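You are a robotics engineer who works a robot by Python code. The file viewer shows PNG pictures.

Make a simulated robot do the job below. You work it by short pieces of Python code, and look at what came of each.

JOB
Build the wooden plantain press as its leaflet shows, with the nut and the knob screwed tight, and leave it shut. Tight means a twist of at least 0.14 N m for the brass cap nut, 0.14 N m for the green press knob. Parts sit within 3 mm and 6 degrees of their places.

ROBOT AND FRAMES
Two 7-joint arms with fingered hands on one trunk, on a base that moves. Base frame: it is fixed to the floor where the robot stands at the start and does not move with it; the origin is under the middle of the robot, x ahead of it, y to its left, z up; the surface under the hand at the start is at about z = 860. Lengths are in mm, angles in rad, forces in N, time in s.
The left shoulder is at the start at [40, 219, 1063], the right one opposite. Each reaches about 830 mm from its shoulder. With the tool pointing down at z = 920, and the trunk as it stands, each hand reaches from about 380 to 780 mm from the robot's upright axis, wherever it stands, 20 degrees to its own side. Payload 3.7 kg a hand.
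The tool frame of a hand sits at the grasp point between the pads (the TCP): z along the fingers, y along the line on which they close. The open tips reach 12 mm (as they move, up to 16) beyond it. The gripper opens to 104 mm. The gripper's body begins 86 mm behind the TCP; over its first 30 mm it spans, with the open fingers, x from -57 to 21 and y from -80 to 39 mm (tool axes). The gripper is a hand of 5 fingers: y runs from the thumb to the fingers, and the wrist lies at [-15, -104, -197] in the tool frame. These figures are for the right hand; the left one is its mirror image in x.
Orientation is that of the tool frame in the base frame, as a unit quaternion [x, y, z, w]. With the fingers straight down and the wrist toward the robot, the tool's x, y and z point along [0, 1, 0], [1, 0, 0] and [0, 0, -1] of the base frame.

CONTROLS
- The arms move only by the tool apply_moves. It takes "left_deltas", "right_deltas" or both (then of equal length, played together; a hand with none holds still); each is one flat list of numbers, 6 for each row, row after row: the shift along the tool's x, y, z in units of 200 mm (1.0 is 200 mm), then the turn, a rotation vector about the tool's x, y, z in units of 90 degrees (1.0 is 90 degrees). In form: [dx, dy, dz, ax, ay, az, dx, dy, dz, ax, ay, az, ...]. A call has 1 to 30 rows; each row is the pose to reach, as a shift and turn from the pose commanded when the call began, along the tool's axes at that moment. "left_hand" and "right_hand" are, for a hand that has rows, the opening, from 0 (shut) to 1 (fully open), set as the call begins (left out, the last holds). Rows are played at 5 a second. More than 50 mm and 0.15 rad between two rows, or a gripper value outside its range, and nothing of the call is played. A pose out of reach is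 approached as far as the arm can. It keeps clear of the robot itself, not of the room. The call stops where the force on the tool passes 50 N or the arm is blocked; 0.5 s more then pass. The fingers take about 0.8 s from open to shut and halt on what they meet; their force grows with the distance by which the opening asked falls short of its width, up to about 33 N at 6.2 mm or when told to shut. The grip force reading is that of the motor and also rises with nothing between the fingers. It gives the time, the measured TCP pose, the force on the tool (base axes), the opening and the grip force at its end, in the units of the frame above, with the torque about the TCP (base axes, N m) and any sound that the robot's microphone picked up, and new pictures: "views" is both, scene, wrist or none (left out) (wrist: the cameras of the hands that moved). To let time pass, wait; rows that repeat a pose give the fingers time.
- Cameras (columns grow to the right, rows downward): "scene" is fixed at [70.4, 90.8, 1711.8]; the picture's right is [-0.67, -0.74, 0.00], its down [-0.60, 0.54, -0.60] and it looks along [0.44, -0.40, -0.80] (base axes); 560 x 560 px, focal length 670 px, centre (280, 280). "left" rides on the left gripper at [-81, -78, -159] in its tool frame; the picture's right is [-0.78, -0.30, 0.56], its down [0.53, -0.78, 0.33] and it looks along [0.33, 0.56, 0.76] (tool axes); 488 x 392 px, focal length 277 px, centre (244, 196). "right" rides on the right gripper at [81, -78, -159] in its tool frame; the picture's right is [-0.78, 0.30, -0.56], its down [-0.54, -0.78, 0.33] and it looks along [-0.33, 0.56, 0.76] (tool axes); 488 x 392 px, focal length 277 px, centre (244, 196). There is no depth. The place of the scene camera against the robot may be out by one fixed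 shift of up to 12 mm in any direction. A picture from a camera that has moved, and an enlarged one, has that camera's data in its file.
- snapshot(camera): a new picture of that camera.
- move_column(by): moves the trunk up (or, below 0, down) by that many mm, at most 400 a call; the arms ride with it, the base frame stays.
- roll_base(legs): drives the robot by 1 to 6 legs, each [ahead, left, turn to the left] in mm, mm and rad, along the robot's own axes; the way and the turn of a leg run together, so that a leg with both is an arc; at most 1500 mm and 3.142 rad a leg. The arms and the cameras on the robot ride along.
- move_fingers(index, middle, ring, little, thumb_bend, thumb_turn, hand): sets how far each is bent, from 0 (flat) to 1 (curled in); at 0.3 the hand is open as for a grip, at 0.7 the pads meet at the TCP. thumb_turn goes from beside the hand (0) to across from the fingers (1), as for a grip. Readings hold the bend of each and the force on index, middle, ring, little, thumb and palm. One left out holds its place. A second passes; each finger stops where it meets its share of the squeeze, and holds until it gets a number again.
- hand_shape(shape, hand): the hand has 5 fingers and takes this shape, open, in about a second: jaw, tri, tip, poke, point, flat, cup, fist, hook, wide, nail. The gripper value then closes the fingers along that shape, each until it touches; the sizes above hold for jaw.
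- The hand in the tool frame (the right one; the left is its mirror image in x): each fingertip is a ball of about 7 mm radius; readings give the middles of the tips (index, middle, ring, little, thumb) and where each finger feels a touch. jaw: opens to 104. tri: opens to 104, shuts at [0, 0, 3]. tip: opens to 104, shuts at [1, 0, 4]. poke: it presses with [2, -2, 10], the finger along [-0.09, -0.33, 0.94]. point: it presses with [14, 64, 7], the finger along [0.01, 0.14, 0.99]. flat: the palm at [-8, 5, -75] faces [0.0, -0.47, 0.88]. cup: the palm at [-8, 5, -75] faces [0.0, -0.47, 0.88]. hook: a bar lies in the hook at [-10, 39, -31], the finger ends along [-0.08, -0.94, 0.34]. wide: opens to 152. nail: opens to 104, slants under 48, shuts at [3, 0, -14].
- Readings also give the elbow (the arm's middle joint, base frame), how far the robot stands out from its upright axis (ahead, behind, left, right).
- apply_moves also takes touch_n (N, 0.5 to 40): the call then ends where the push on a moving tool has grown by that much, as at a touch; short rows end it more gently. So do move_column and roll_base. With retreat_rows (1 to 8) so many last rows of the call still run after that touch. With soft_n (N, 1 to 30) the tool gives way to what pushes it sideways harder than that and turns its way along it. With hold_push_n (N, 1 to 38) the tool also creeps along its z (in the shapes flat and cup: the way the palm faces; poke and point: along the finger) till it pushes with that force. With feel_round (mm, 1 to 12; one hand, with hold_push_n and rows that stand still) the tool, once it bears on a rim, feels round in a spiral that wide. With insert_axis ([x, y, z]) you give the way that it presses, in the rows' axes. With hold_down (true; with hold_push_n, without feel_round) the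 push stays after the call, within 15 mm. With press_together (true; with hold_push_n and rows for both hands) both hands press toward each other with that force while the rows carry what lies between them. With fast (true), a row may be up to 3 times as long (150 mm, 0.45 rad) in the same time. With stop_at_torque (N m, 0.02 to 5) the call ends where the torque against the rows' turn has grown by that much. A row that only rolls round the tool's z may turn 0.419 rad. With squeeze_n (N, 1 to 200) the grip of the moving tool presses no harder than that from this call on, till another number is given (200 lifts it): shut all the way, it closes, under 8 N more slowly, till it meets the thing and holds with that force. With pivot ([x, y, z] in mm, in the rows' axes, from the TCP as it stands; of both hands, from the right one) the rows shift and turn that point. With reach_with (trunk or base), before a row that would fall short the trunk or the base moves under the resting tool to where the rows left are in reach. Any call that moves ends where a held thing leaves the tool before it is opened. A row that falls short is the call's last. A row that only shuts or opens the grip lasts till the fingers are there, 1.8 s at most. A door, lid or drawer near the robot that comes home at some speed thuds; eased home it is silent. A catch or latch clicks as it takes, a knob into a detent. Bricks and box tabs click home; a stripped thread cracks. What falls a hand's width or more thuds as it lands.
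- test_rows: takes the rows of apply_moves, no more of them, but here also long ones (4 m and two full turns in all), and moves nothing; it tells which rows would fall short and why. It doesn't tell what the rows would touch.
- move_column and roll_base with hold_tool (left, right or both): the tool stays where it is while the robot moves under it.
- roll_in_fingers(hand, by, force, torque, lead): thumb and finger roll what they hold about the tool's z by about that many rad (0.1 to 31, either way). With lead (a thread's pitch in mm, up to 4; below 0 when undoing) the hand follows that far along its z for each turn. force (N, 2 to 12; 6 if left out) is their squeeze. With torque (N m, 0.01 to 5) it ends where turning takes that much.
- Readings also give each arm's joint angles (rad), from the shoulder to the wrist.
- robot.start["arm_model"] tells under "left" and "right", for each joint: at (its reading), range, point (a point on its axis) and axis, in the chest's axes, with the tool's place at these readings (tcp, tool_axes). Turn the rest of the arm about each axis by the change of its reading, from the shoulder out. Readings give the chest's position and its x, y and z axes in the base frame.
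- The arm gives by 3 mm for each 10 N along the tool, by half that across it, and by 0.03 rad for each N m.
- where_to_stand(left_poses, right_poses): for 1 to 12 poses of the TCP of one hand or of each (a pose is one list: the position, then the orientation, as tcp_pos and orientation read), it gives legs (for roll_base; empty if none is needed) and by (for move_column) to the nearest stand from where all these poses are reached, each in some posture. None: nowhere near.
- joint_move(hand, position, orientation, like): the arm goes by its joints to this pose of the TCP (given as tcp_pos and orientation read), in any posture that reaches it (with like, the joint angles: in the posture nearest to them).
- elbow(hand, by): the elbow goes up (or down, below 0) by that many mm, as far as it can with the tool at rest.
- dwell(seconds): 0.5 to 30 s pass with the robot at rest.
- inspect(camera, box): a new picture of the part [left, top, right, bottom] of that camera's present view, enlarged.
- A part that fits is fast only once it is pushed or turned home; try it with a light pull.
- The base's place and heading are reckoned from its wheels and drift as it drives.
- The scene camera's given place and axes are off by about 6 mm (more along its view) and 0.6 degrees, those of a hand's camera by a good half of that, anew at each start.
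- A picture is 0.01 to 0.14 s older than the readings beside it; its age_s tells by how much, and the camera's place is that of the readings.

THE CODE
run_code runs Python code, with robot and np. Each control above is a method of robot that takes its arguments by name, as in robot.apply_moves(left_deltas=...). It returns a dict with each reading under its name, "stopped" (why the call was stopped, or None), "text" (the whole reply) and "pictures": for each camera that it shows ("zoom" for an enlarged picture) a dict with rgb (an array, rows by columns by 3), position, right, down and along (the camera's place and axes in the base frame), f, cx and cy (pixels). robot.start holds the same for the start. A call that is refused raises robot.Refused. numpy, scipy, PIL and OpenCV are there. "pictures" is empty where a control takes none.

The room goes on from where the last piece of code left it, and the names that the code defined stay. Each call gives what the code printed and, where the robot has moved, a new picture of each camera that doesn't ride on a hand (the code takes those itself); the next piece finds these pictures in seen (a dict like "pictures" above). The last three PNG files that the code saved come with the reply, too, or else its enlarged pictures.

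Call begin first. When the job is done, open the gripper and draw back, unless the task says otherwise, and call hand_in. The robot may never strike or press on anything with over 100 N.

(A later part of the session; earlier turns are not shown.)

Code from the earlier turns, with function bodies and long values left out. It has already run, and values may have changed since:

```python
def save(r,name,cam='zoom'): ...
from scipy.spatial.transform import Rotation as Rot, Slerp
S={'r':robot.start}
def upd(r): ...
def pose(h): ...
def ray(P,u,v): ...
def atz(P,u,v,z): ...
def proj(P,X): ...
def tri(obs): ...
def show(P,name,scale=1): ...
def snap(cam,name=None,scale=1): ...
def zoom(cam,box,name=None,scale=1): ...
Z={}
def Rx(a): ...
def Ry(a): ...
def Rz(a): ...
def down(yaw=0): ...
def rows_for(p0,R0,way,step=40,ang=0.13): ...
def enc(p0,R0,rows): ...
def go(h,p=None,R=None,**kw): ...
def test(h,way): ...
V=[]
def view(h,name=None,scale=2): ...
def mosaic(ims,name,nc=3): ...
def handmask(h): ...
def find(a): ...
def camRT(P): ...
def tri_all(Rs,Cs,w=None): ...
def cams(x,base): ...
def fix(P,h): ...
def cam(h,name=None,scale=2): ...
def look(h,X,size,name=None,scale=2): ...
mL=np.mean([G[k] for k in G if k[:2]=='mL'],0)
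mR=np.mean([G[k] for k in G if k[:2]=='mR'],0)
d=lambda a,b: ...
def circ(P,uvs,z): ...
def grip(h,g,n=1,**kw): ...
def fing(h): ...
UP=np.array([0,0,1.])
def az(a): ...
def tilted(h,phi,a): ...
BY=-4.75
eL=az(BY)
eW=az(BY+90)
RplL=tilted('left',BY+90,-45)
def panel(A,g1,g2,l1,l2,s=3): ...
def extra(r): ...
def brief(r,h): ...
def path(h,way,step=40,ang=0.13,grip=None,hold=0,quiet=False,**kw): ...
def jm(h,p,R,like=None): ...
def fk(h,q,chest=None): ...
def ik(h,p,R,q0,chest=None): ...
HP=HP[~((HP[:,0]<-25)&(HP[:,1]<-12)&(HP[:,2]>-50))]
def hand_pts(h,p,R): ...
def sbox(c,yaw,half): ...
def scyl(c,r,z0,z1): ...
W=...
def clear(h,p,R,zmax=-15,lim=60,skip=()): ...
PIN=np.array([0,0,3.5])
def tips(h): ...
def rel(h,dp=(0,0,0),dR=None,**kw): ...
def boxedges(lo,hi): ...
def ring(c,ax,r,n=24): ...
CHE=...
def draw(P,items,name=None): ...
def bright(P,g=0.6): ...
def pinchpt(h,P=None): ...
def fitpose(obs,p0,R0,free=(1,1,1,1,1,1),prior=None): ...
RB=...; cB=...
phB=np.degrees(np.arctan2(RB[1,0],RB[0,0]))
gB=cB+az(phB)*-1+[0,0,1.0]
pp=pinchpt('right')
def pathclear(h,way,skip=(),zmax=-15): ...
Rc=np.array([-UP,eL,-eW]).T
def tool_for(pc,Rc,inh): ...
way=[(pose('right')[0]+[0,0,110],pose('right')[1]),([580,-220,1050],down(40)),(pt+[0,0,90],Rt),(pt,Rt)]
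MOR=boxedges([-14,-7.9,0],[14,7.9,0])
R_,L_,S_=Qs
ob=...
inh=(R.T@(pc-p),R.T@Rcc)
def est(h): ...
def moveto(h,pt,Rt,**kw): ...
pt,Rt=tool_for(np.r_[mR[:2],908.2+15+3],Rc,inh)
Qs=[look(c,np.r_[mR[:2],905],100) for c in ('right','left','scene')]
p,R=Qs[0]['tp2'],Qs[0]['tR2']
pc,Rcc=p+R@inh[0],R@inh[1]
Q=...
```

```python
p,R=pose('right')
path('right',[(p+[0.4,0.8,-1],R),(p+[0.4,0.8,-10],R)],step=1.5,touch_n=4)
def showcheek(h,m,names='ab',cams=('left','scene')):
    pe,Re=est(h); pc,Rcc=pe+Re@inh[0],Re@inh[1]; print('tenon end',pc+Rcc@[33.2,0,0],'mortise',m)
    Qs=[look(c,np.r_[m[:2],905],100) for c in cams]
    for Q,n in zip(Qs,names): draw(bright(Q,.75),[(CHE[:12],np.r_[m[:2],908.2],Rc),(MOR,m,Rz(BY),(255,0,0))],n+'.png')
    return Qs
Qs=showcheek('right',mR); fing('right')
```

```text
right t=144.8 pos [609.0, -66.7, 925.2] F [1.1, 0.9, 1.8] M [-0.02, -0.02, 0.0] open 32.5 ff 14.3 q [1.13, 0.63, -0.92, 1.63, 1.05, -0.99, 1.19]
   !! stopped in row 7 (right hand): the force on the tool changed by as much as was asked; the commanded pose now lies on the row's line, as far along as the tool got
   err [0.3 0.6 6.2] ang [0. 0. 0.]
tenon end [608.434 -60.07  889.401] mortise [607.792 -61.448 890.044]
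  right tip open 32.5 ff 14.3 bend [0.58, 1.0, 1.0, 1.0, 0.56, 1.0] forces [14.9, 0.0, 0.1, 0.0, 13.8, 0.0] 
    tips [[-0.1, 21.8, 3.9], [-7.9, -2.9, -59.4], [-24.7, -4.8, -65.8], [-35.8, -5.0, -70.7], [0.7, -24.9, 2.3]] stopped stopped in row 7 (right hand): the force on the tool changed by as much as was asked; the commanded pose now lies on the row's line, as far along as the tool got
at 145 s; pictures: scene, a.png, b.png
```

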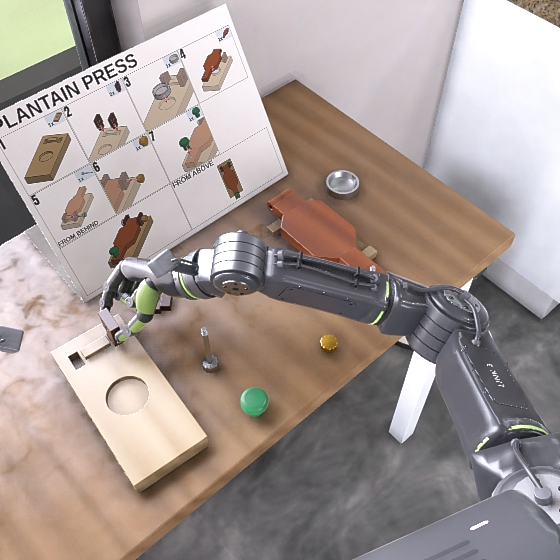

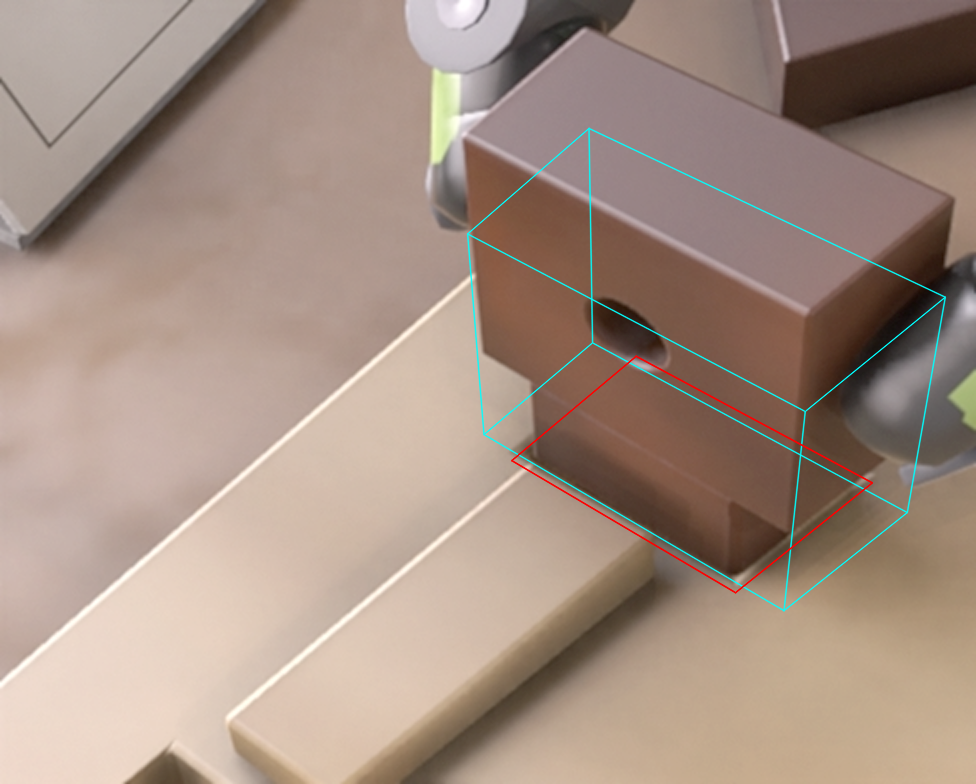

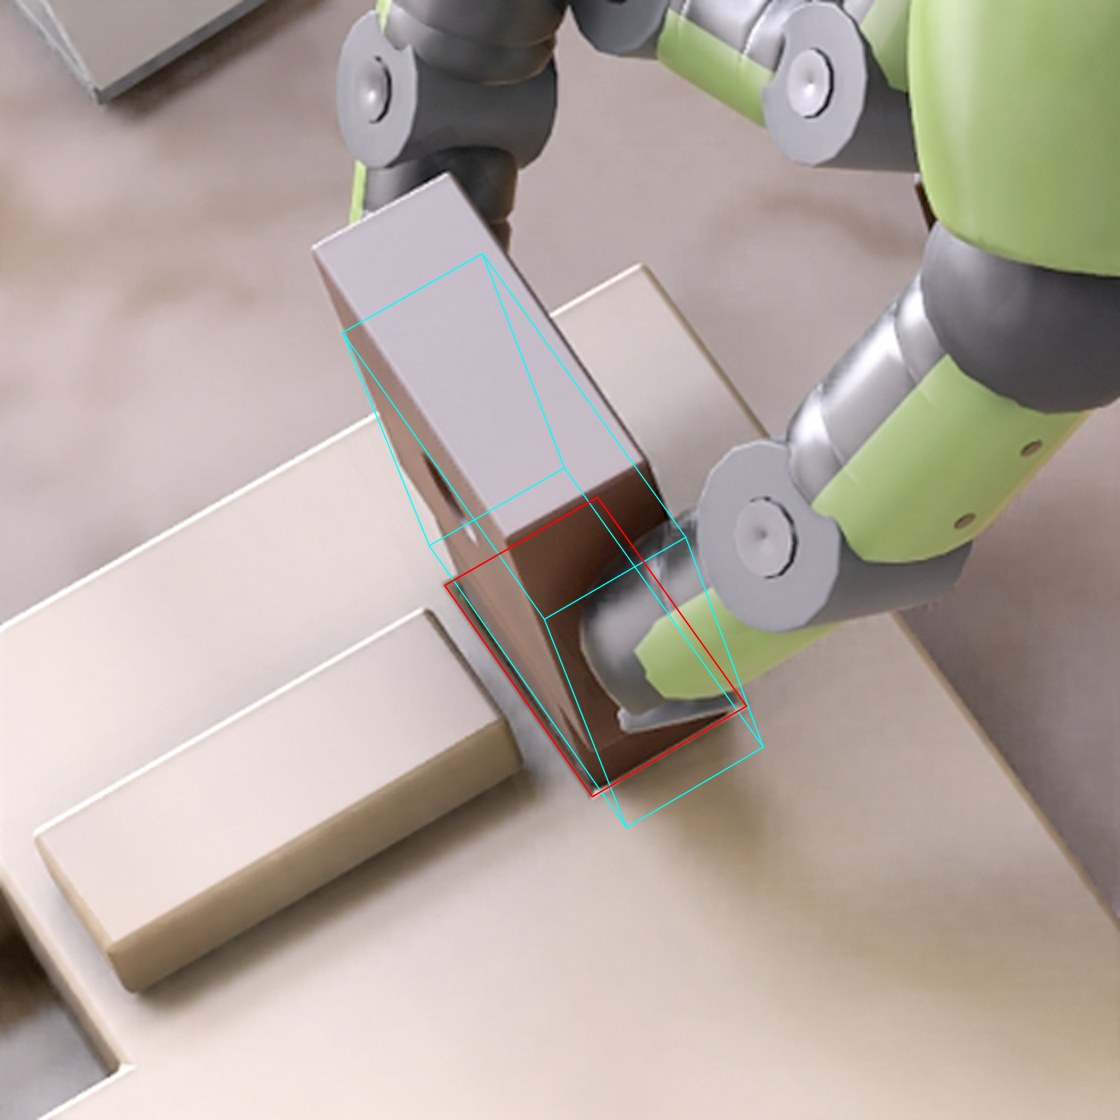

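```python
L_,S_=Qs
ob=[(L_,(-17.7,18.7,-7),(462,135)),(L_,(-17.7,18.7,7),(586,27)),(L_,(-17.7,-18.7,-7),(806,314)),(L_,(-17.7,-18.7,7),(954,200)),(L_,(18.2,18.7,-7),(483,352)),(L_,(18.2,-18.7,-7),(788,532)),(L_,(0,0,-7),(627,334)),
(S_,(-17.7,18.7,-7),(312,246)),(S_,(-17.7,18.7,7),(447,172)),(S_,(-17.7,-18.7,-7),(508,542)),(S_,(-17.7,-18.7,7),(650,464))]
pc,Rcc=fitpose(ob,np.r_[mR[:2],923],Rc); print(pc+Rcc@[33.2,0,0]-mR)
print(upd(robot.dwell(seconds=1))['right_contact_force'])
Q=look('left',np.r_[mR[:2],892],60,'a.png'); Q=look('scene',np.r_[mR[:2],892],70,'b.png')
```

```text
fit rms mm 0.38 p [608.11 -61.82 922.07] d [ 0.32 -0.37 -0.93] drot [-1.45 -0.52 -1.  ]
[ 0.618 -1.218 -1.162]
[-1.3, 0.5, -0.5]
at 146 s; pictures: scene, a.png, b.png
```

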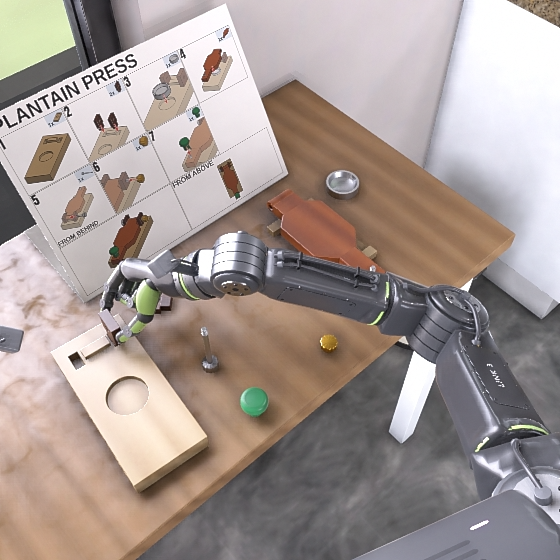

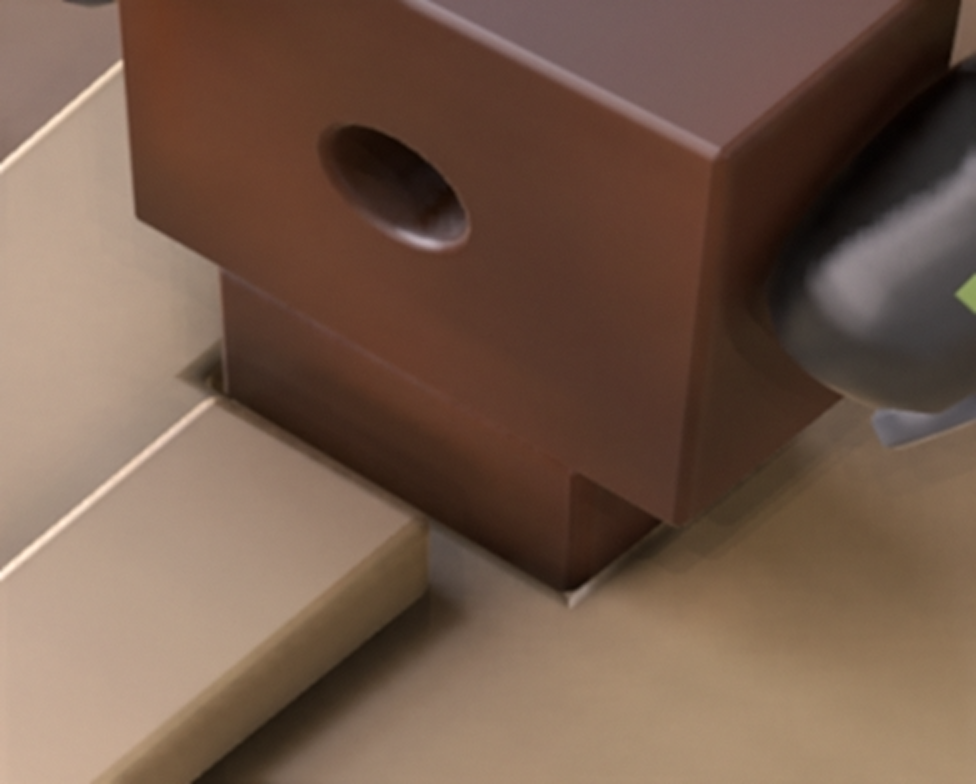

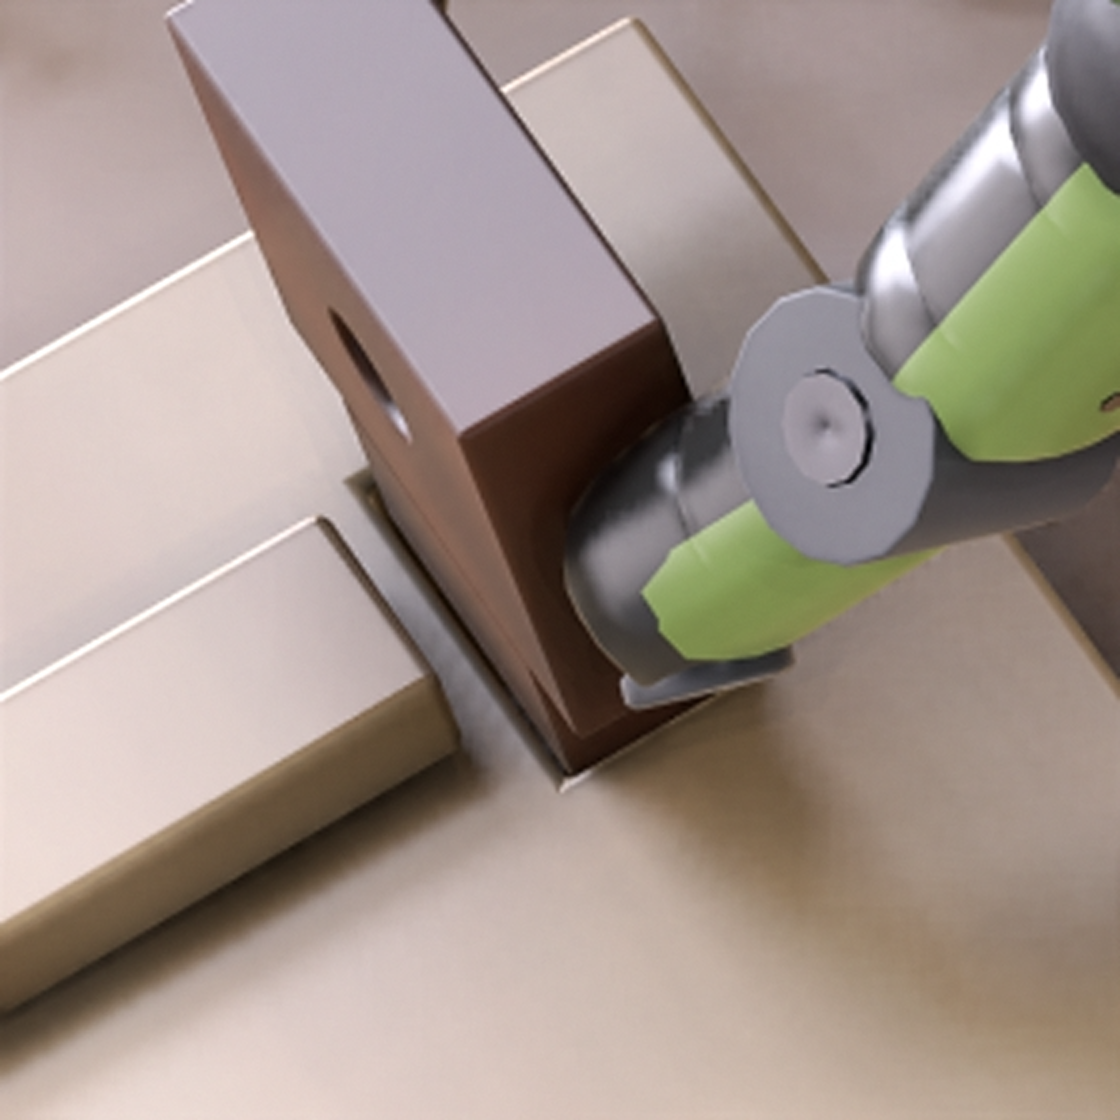

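```python
p,R=pose('right'); R2=Rz(0.8)@R
path('right',[(p+[0,0.3,-0.5],R2),(p+[0,0.3,-15],R2)],step=1.5,touch_n=6)
Qs=showcheek('right',mR); fing('right')
```

```text
right t=148.3 pos [607.8, -66.5, 911.1] F [1.8, 0.6, 2.1] M [0.02, -0.02, -0.02] open 32.3 ff 13.6 q [1.1, 0.63, -0.92, 1.62, 1.06, -0.96, 1.16]
   err [-1.1  0.7  1.8] ang [-0.01 -0.07  0.22]
tenon end [608.406 -60.698 875.924] mortise [607.792 -61.448 890.044]
  right tip open 32.3 ff 13.6 bend [0.58, 1.0, 1.0, 1.0, 0.56, 1.0] forces [15.1, 0.0, 0.0, 0.0, 13.4, 0.0] 
    tips [[0.2, 21.6, 3.7], [-7.9, -2.9, -59.4], [-24.7, -4.8, -65.8], [-35.8, -5.0, -70.7], [-0.6, -24.8, 3.3]] stopped None
at 148 s; pictures: scene, a.png, b.png
```

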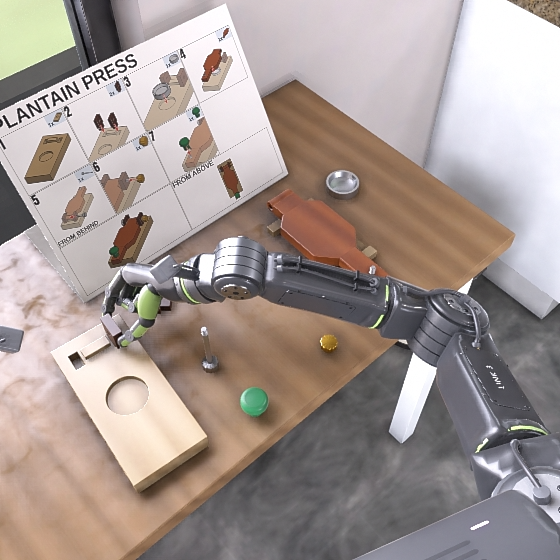

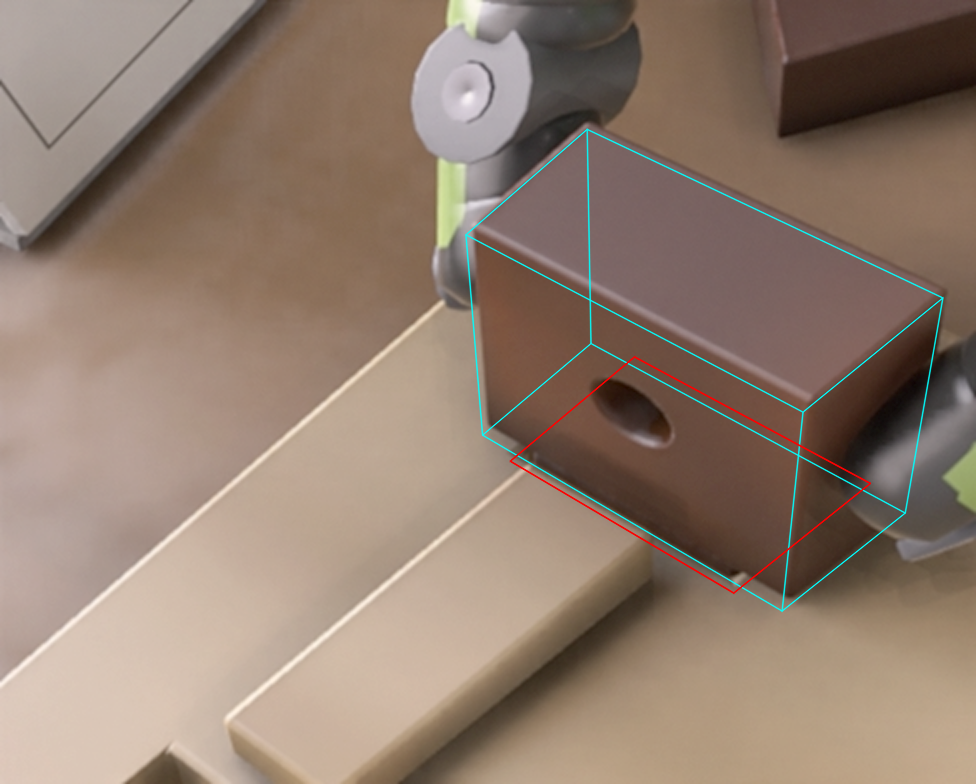

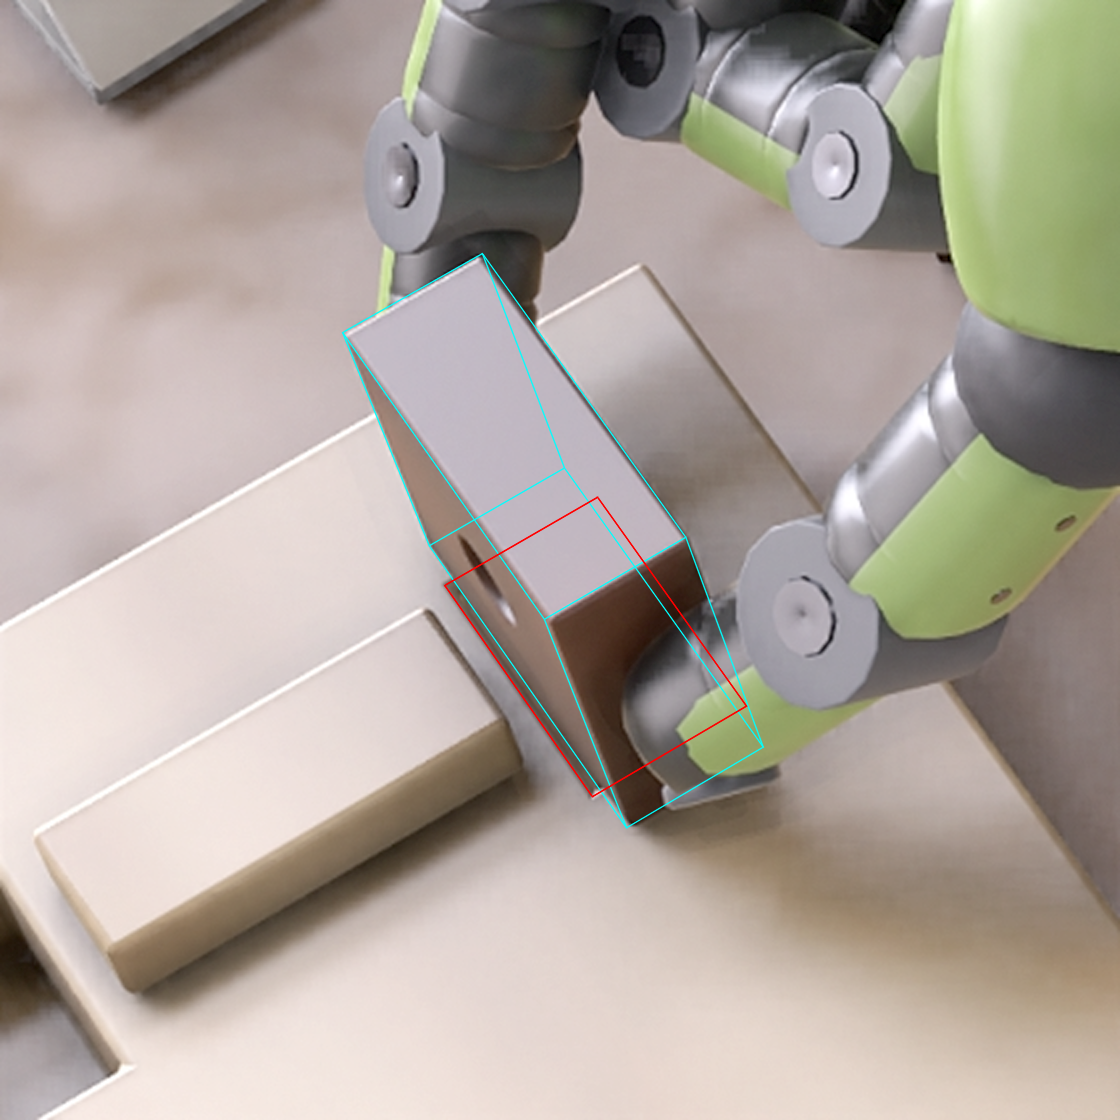

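```python
rel('right',[0,0,-5],step=1,touch_n=7)
print(upd(robot.dwell(seconds=0.6))['right_contact_force'])
rel('right',[0,0,1.0],step=1)
grip('right',0.55,4)
p,R=pose('right')
path('right',[(p+[0,-10,30],R),(p+[0,-30,120],R)],step=15)
go('right',[520,-330,1080],down(10))
W['chR']=sbox([*mR[:2],908],BY,[19,7,18])
Qs=[look(c,np.r_[mR[:2],905],100) for c in ('left','scene')]
for Q,n in zip(Qs,'ab'): draw(bright(Q,.75),[(CHE[:12],np.r_[mR[:2],908.2],Rc),(MOR,mR,Rz(BY),(255,0,0))],n+'.png')
```

```text
right t=150.0 pos [609.7, -67.4, 911.4] F [-0.7, -1.3, 2.4] M [-0.01, 0.03, 0.0] open 32.8 ff 13.6 q [1.1, 0.63, -0.92, 1.62, 1.06, -0.96, 1.16]
   !! heard: snap
   !! stopped in row 5 (right hand): the force on the tool changed by as much as was asked; the commanded pose now lies on the row's line, as far along as the tool got
   err [ 1.9 -0.9  5.3] ang [ 0.17 -0.19  0.01]
[0.5, -0.8, 3.1]
right t=150.9 pos [609.7, -67.3, 911.5] F [-0.1, -1.2, 0.9] M [0.03, 0.06, -0.01] open 32.8 ff 13.9 q [1.1, 0.63, -0.92, 1.62, 1.06, -0.96, 1.16]
   err [ 0.1 -0.1 -0.9] ang [0. 0. 0.]
  right tip open 57.9 ff 0.0 bend [0.47, 0.93, 0.95, 0.96, 0.48, 1.0] forces [0.0, 0.0, 0.0, 0.0, 0.0, 0.0] 
    tips [[0.6, 35.6, 4.6], [-7.6, -4.3, -47.4], [-24.5, -7.2, -56.7], [-37.3, -7.7, -61.4], [-0.7, -36.9, 2.8]] stopped None
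right t=155.2 pos [609.7, -97.3, 1032.1] F [-0.4, 0.5, -0.8] M [0.02, -0.02, 0.01] open 57.9 ff 0.1 q [1.32, 0.64, -0.82, 1.56, 1.23, -1.18, 1.11]
   err [ 0.8 -1.2  2.1] ang [ 0.1  -0.05 -0.11]
right t=157.8 pos [520.1, -328.5, 1080.1] F [0.3, 0.9, -0.2] M [-0.08, -0.02, -0.02] open 57.9 ff 0.0 q [1.61, 0.96, -0.86, 1.57, 1.33, -1.72, 0.33]
   err [0.1 1.5 0.1] ang [-0.1   0.24  0.14]
at 158 s; pictures: scene, a.png, b.png
```

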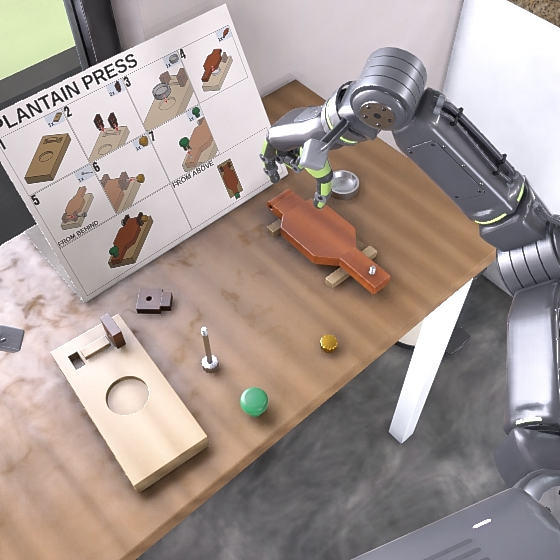

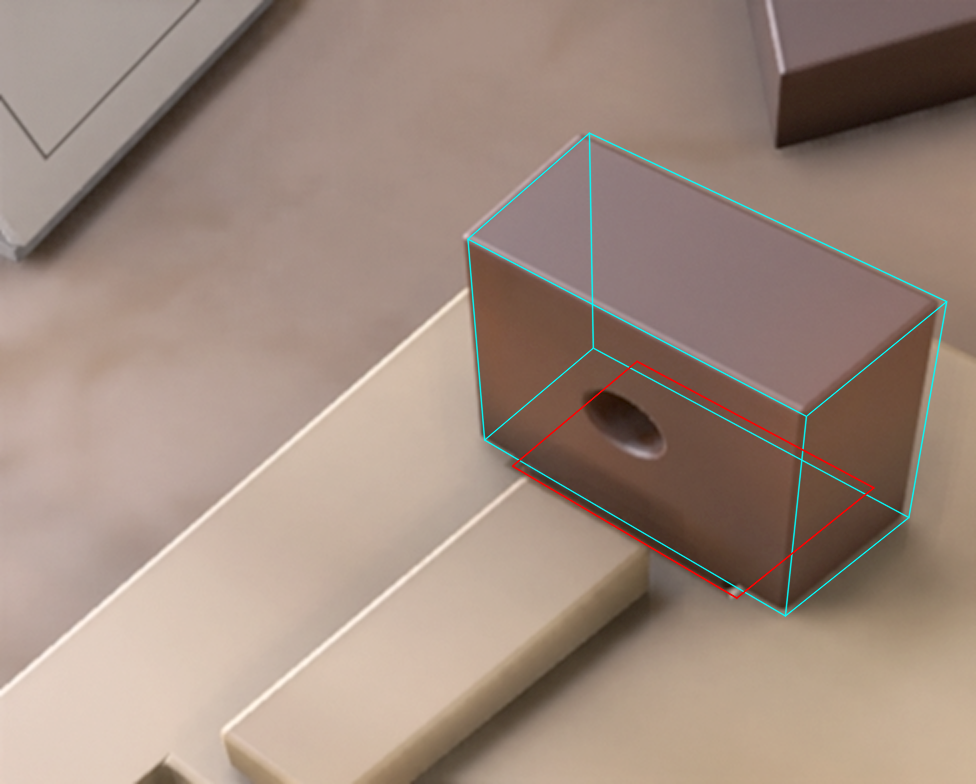

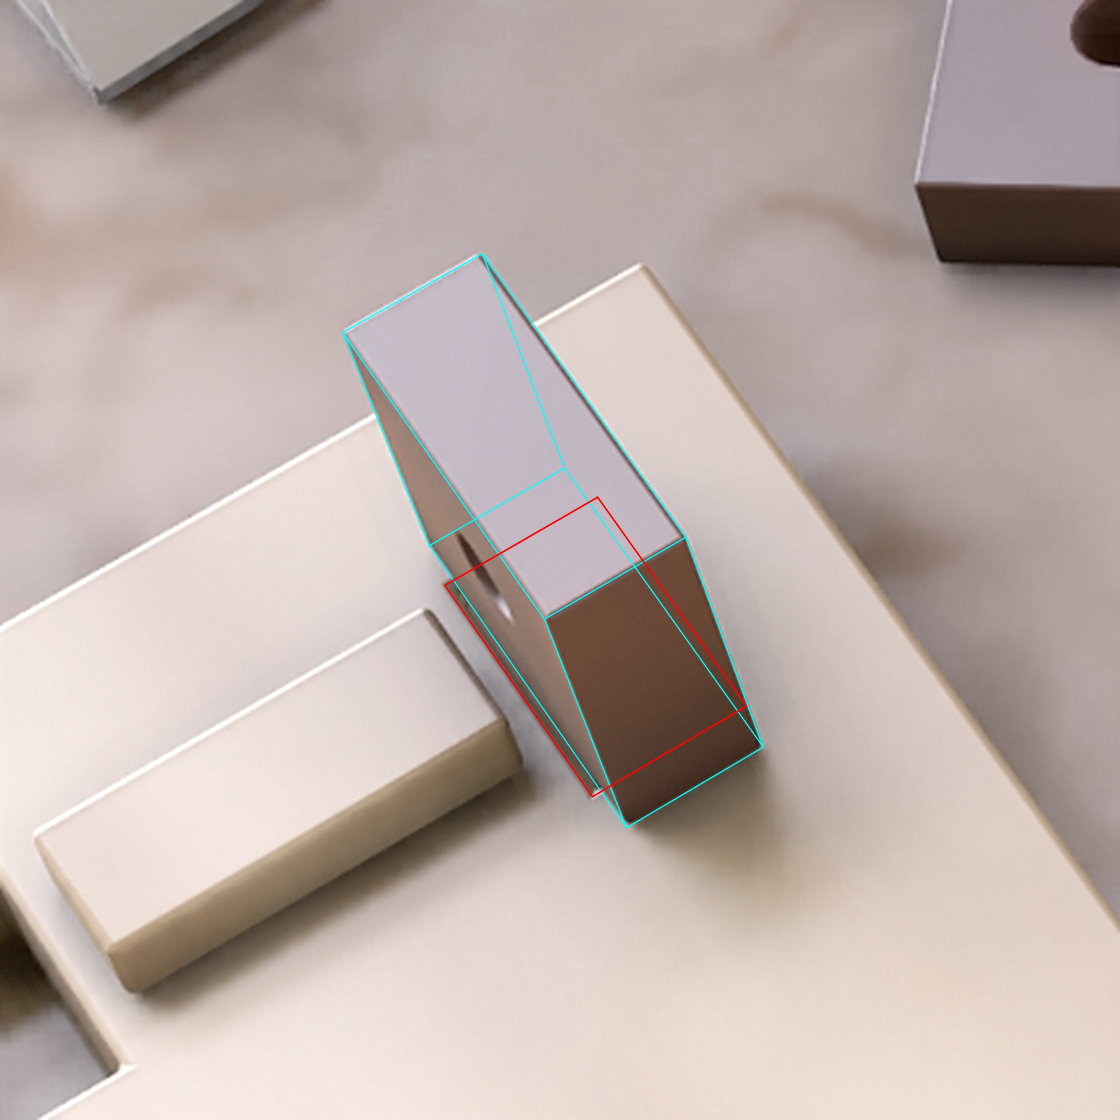

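```python
PL0=fix(V[0],'left'); print('table left edge',atz(PL0,385/2,420/2,860),atz(PL0,468/2,780/2,860))
phA=-133.4; cA=np.array([642.4,-141.5,867]); RA=Rz(phA)
RvA=down(phA+90); gA=cA+az(phA)*3+[0,0,1.2]
clear('left',gA-RvA@PIN,RvA,skip=['cA'])
for yw in (70,90,110):
  for pos in ([560,130],[520,140]):
    print(yw,pos); test('left',[([600,-60,1000],down(-43)),(gA+[0,0,80],RvA),(gA,RvA),(gA+[0,0,110],RvA),([580,20,980],down(10)),([*pos,960],down(yw)),([*pos,871],down(yw))])
for ph in (-20,0,20):
    print(ph); clear('left',[560,130,871],tilted('left',ph,45))
clear('left',mL+[0,0,22],RplL)
```

```text
table left edge [747.058 217.466 860.   ] [428.714 221.276 860.   ]
  clear {'table': (28, [-14, -36, -16]), 'base': (21, [-14, -38, -20]), 'block': (56, [-12, -42, -38]), 'leaflet': (17, [-50, 26, -84]), 'chR': (37, [-12, -42, -48])}
70 [560, 130]
every row is in reach
left fingertips at the last pose, as now bent (base frame): [[573.0, 163.0, 867.0], [550.0, 130.0, 918.0], [534.0, 133.0, 926.0], [524.0, 136.0, 933.0], [547.0, 96.0, 868.0]]
70 [520, 140]
every row is in reach
left fingertips at the last pose, as now bent (base frame): [[533.0, 173.0, 867.0], [510.0, 140.0, 918.0], [494.0, 143.0, 926.0], [484.0, 146.0, 933.0], [507.0, 106.0, 868.0]]
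90 [560, 130]
every row is in reach
left fingertips at the last pose, as now bent (base frame): [[561.0, 166.0, 867.0], [551.0, 127.0, 918.0], [535.0, 124.0, 926.0], [524.0, 123.0, 933.0], [560.0, 94.0, 868.0]]
90 [520, 140]
every row is in reach
left fingertips at the last pose, as now bent (base frame): [[521.0, 176.0, 867.0], [511.0, 137.0, 918.0], [495.0, 134.0, 926.0], [484.0, 133.0, 933.0], [520.0, 104.0, 868.0]]
110 [560, 130]
every row is in reach
left fingertips at the last pose, as now bent (base frame): [[549.0, 164.0, 867.0], [553.0, 124.0, 918.0], [539.0, 116.0, 926.0], [529.0, 111.0, 933.0], [573.0, 96.0, 868.0]]
110 [520, 140]
every row is in reach
left fingertips at the last pose, as now bent (base frame): [[509.0, 174.0, 867.0], [513.0, 134.0, 918.0], [499.0, 126.0, 926.0], [489.0, 121.0, 933.0], [533.0, 106.0, 868.0]]
-20
  clear {'table': (12, [14, 34, -16])}
0
  clear {'table': (12, [14, 34, -16]), 'base': (52, [8, 46, -42])}
20
  clear {'table': (12, [14, 34, -16]), 'base': (44, [10, 44, -54])}
  clear {'table': (28, [-54, 4, -20]), 'base': (18, [-32, -10, -20]), 'block': (38, [0, -26, -16]), 'chR': (58, [14, 34, -16])}
at 158 s; pictures: scene
```

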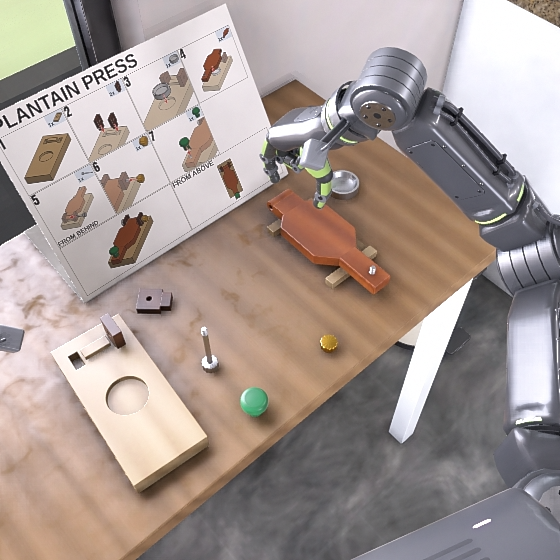

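```python
way=[([600,-40,1010],down(-43)),(gA-RvA@PIN+[0,0,100],RvA)]
pathclear('left',way)
path('left',way,grip=0.55)
moveto('left',gA-RvA@PIN+[0,0,35],RvA,step=15,hold=1)
Q=look('left',cA+[0,0,20],170); draw(bright(Q,.8),[(CHE,cA,RA)],'a.png'); print(pinchpt('left',Q),gA,S['r']['left_elbow'])
```

```text
pathclear {'leaflet': 17}
left t=161.6 pos [641.1, -144.1, 974.1] F [0.4, -0.3, -0.5] M [-0.02, 0.0, 0.01] open 57.2 ff 0.2 q [1.79, -0.4, -1.56, 0.16, 1.81, -1.12, -0.21]
   err [ 0.8 -0.4  2.4] ang [-0.21 -0.09  0.07]
left t=163.9 pos [637.9, -141.4, 903.5] F [-0.1, -0.4, 0.2] M [0.01, 0.01, 0.0] open 57.2 ff 0.1 q [1.67, -0.24, -1.59, 0.51, 1.66, -0.98, -0.02]
   err [-2.3  2.5 -3.2] ang [ 0.07  0.15 -0.08]
[ 637.22  -141.511  899.962] [ 640.339 -143.68   868.2  ] [341.2, 125.5, 1085.3]
at 164 s; pictures: scene, a.png
```

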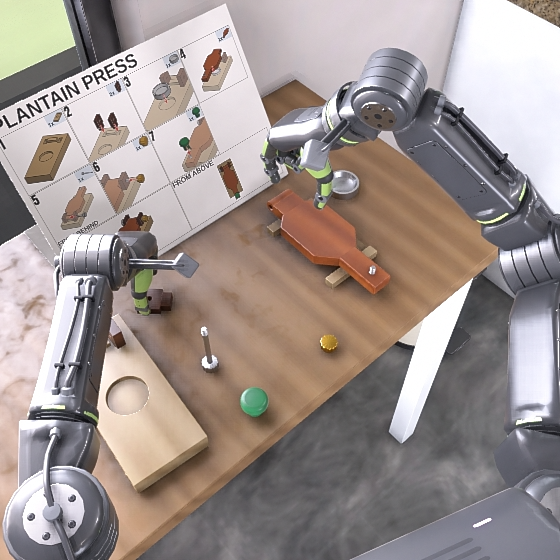

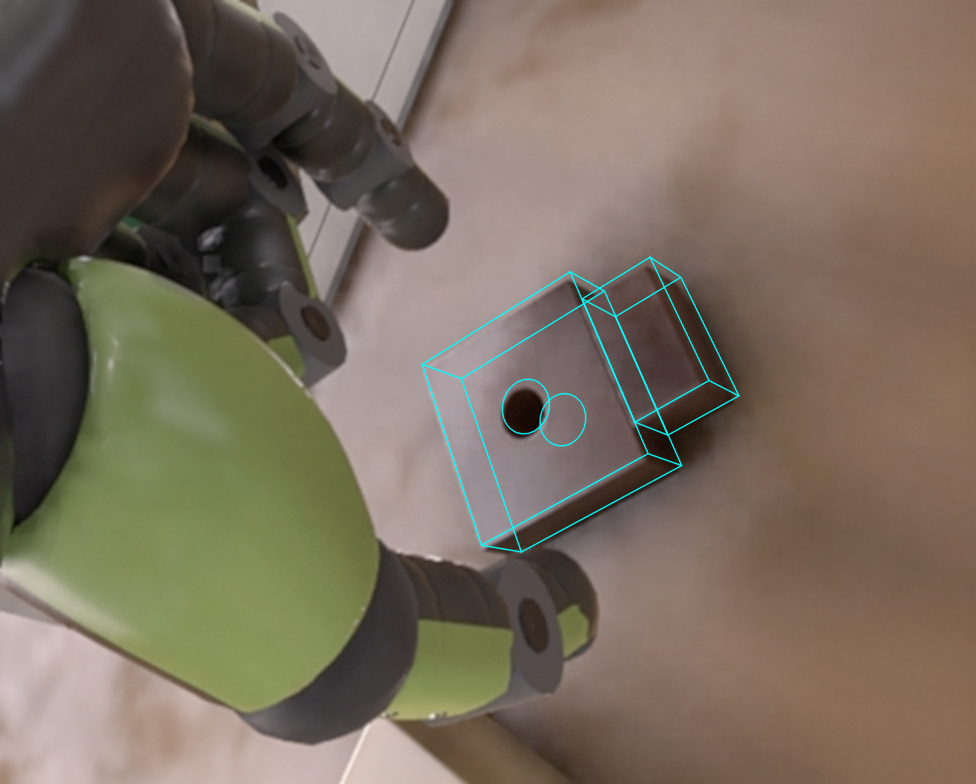

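```python
rel('left',gA-pinchpt('left',Q)+[-0.5,0.5,0],step=8,touch_n=3)
pp=pinchpt('left'); print(pp,gA)
if np.linalg.norm(pp-gA)>1.8:
    rel('left',gA-pp,step=3,touch_n=3); print(pinchpt('left'))
grip('left',0.0,5,squeeze_n=12)
zg=pose('left')[0][2]
rel('left',[-8,8,40],step=10); fing('left')
Q=look('left',pinchpt('left'),120,'a.png')
```

```text
left t=165.7 pos [641.2, -145.5, 873.2] F [-1.1, -0.5, 0.3] M [-0.03, -0.02, -0.01] open 57.2 ff 0.0 q [1.61, -0.25, -1.59, 0.48, 1.63, -0.94, -0.03]
   err [ 0.7 -2.4  1.5] ang [0. 0. 0.]
[ 639.956 -144.56   869.922] [ 640.339 -143.68   868.2  ]
left t=166.4 pos [640.4, -144.5, 871.8] F [-0.3, 1.0, 0.8] M [-0.03, -0.06, -0.02] open 57.7 ff 0.1 q [1.61, -0.24, -1.59, 0.49, 1.63, -0.94, -0.03]
   err [-1.2  0.1  0.3] ang [-0.11 -0.05  0.  ]
[ 640.24  -144.452  868.889]
  left tip open 32.4 ff 11.6 bend [0.57, 1.0, 1.0, 1.0, 0.57, 1.0] forces [14.8, 0.1, 0.1, 0.0, 11.5, 0.1] 
    tips [[-1.4, 23.1, 4.6], [8.5, -2.9, -58.1], [25.4, -6.1, -65.5], [36.4, -5.5, -69.8], [-1.3, -23.8, 2.9]] stopped None
left t=170.7 pos [631.5, -134.3, 913.2] F [-0.1, 0.2, 0.1] M [0.0, 0.0, -0.03] open 32.1 ff 11.9 q [1.68, -0.17, -1.57, 0.63, 1.62, -1.0, 0.05]
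   err [-2.7  1.6 -0.3] ang [0.06 0.15 0.  ]
  left tip open 32.1 ff 11.9 bend [0.57, 1.0, 1.0, 1.0, 0.57, 1.0] forces [11.0, 0.0, 0.1, 0.1, 11.0, 0.0] 
    tips [[-1.4, 23.1, 4.6], [9.5, -3.0, -59.2], [24.8, -3.4, -65.4], [36.4, -5.5, -69.8], [-1.3, -23.8, 2.9]] stopped None
at 171 s; pictures: scene, a.png
```

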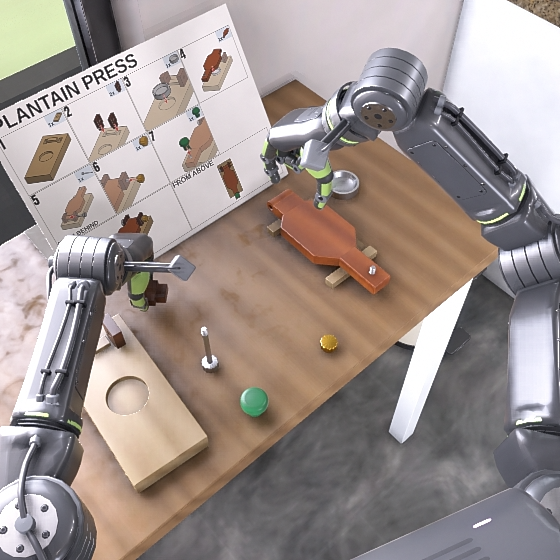

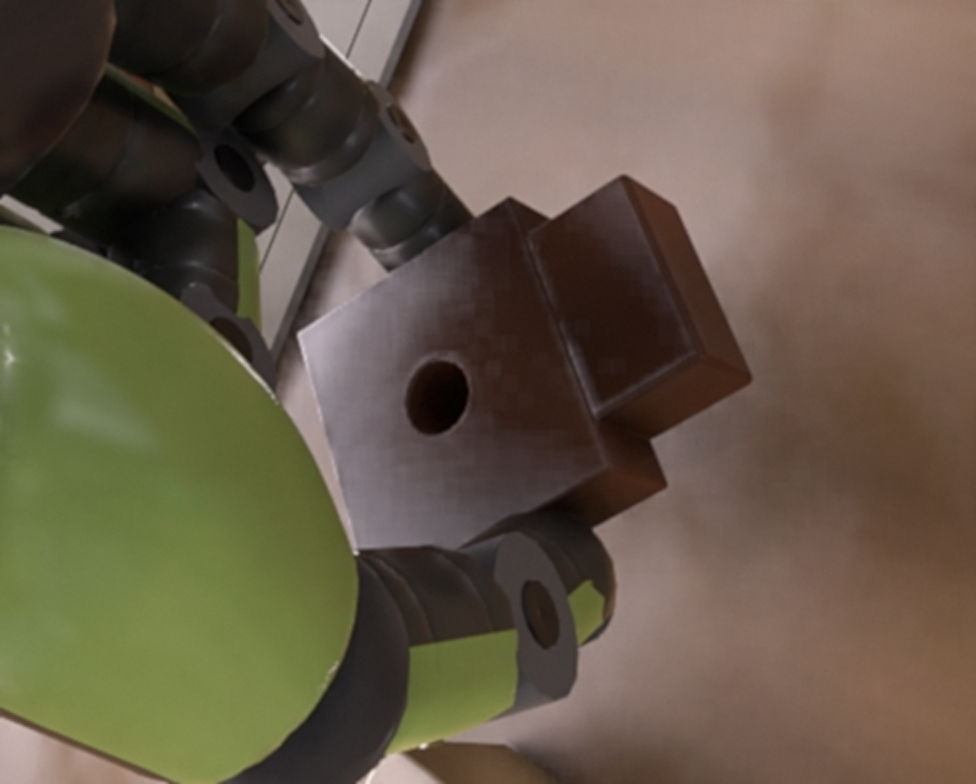

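```python
W.pop('cA')
way=[([610,-105,975],RvA),([580,20,985],down(10)),([560,130,960],down(105)),([560,130,zg+8],down(105))]
test('left',way); pathclear('left',way)
path('left',way[:3],step=30,ang=0.12); moveto('left',np.array(way[3][0]),way[3][1],step=15)
rel('left',[0,0,-12],step=2,touch_n=2.5)
grip('left',0.55,4)
rel('left',[0,0,70],step=15)
Q=look('left',[560,130,870],130,'a.png'); Z['LcA']=Q
```

```text
every row is in reach
left fingertips at the last pose, as now bent (base frame): [[558.0, 151.0, 876.0], [555.0, 124.0, 939.0], [540.0, 119.0, 946.0], [529.0, 114.0, 950.0], [570.0, 106.0, 877.0]]
  pathclear {'table': 38, 'base': 53, 'leaflet': 30, 'chR': 31}
left t=176.6 pos [563.5, 127.4, 959.8] F [-0.7, -0.4, -0.9] M [0.06, 0.01, 0.0] open 31.3 ff 11.6 q [1.96, -0.01, -2.08, 0.81, 1.8, -2.02, 2.44]
   err [ 3.5 -2.6 -0.2] ang [ 0.31  0.27 -0.18]
left t=178.3 pos [558.4, 131.0, 879.9] F [-0.4, -0.6, -0.4] M [0.0, -0.01, 0.01] open 31.4 ff 12.4 q [1.85, 0.04, -2.11, 0.94, 1.78, -1.89, 2.57]
   err [-1.5  1.4 -1.7] ang [-0.   -0.19 -0.07]
left t=180.1 pos [560.5, 130.9, 872.4] F [0.0, 0.1, 0.4] M [-0.01, 0.02, 0.0] open 31.9 ff 11.7 q [1.84, 0.03, -2.11, 0.93, 1.77, -1.88, 2.57]
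   !! stopped in row 6 (left hand): the force on the tool changed by as much as was asked; the commanded pose now lies on the row's line, as far along as the tool got
   err [ 2.1 -0.1  4.5] ang [ 0.    0.   -0.11]
  left tip open 57.9 ff 0.0 bend [0.47, 0.93, 0.95, 0.97, 0.47, 1.0] forces [0.0, 0.1, 0.0, 0.0, 0.1, 0.0] 
    tips [[-0.5, 36.3, 4.1], [9.1, -4.1, -47.2], [25.5, -6.9, -56.3], [36.2, -8.1, -62.2], [0.4, -37.4, 2.3]] stopped None
left t=183.2 pos [560.0, 129.4, 942.6] F [0.4, -0.6, -0.1] M [0.0, 0.01, -0.02] open 57.9 ff 0.0 q [1.93, 0.03, -2.05, 0.88, 1.78, -2.0, 2.5]
   err [ 0.9  0.4 -0.3] ang [ 0.    0.   -0.13]
at 183 s; pictures: scene, a.png
```

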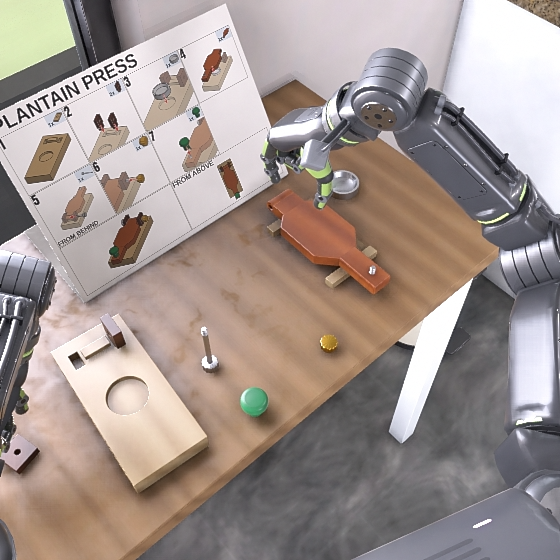

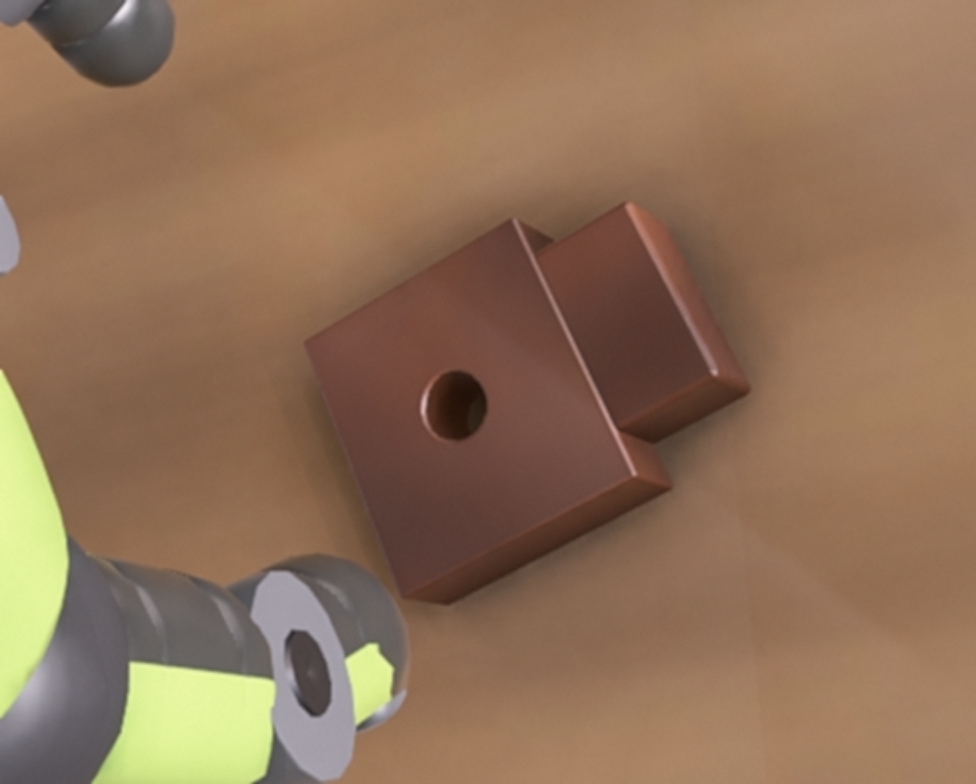

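```python
Q=Z['LcA']
cA,RA=fitpose([(Q,(18.2,18.7,7),(514,218)),(Q,(18.2,-18.7,7),(633,477)),(Q,(-17.7,18.7,7),(305,343)),(Q,(-17.7,-18.7,7),(403,597)),(Q,(33.2,12.7,6.8),(630,202)),(Q,(33.2,-12.7,6.8),(716,376)),(Q,(0,0,7),(454,405)),(Q,(18.2,-18.7,-7),(672,487))],np.array([557,130,867.]),Rz(15),free=(1,1,0,0,0,1))
phA=np.degrees(np.arctan2(RA[1,0],RA[0,0])); RpA=tilted('left',phA,45)
gA=cA+az(phA)*-1+[0,0,1.0]
way=[(np.array([560,130,990]),down(20)),(np.array([560,130,990]),down(-30)),(gA-RpA@PIN+[0,0,110],RpA)]
test('left',way+[(gA-RpA@PIN,RpA)]); pathclear('left',way+[(gA-RpA@PIN,RpA)])
path('left',way,grip=0.56)
moveto('left',gA-RpA@PIN+[0,0,35],RpA,step=20,hold=1)
Q=look('left',cA+[0,0,20],170); draw(bright(Q),[(CHE,cA,RA)],'a.png'); print(pinchpt('left',Q),gA,S['r']['left_elbow'])
```

```text
fit rms mm 0.26 p [556.88 128.01 867.  ] d [-0.12 -1.99  0.  ] drot [0.   0.   0.04]
every row is in reach
left fingertips at the last pose, as now bent (base frame): [[565.0, 94.0, 867.0], [526.0, 125.0, 910.0], [530.0, 130.0, 927.0], [533.0, 132.0, 939.0], [546.0, 165.0, 868.0]]
  pathclear {'table': 12, 'base': 43}
left t=189.1 pos [553.0, 128.8, 979.9] F [-0.2, -0.4, -0.3] M [0.0, -0.02, -0.02] open 57.9 ff 0.1 q [2.03, 0.85, -1.89, 1.99, 1.15, -0.71, -0.13]
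   err [-0.5  1.7 -0.6] ang [ 0.09 -0.2   0.41]
left t=190.4 pos [552.1, 128.2, 906.1] F [-0.6, 0.5, -0.3] M [0.04, -0.01, -0.01] open 57.9 ff 0.2 q [1.84, 0.86, -1.9, 2.01, 0.87, -0.66, 0.0]
   err [-1.6  1.1  0.6] ang [-0.3   0.19 -0.08]
[554.144 129.009 904.392] [555.919 127.747 868.   ] [256.3, 449.5, 1108.6]
at 190 s; pictures: scene, a.png
```

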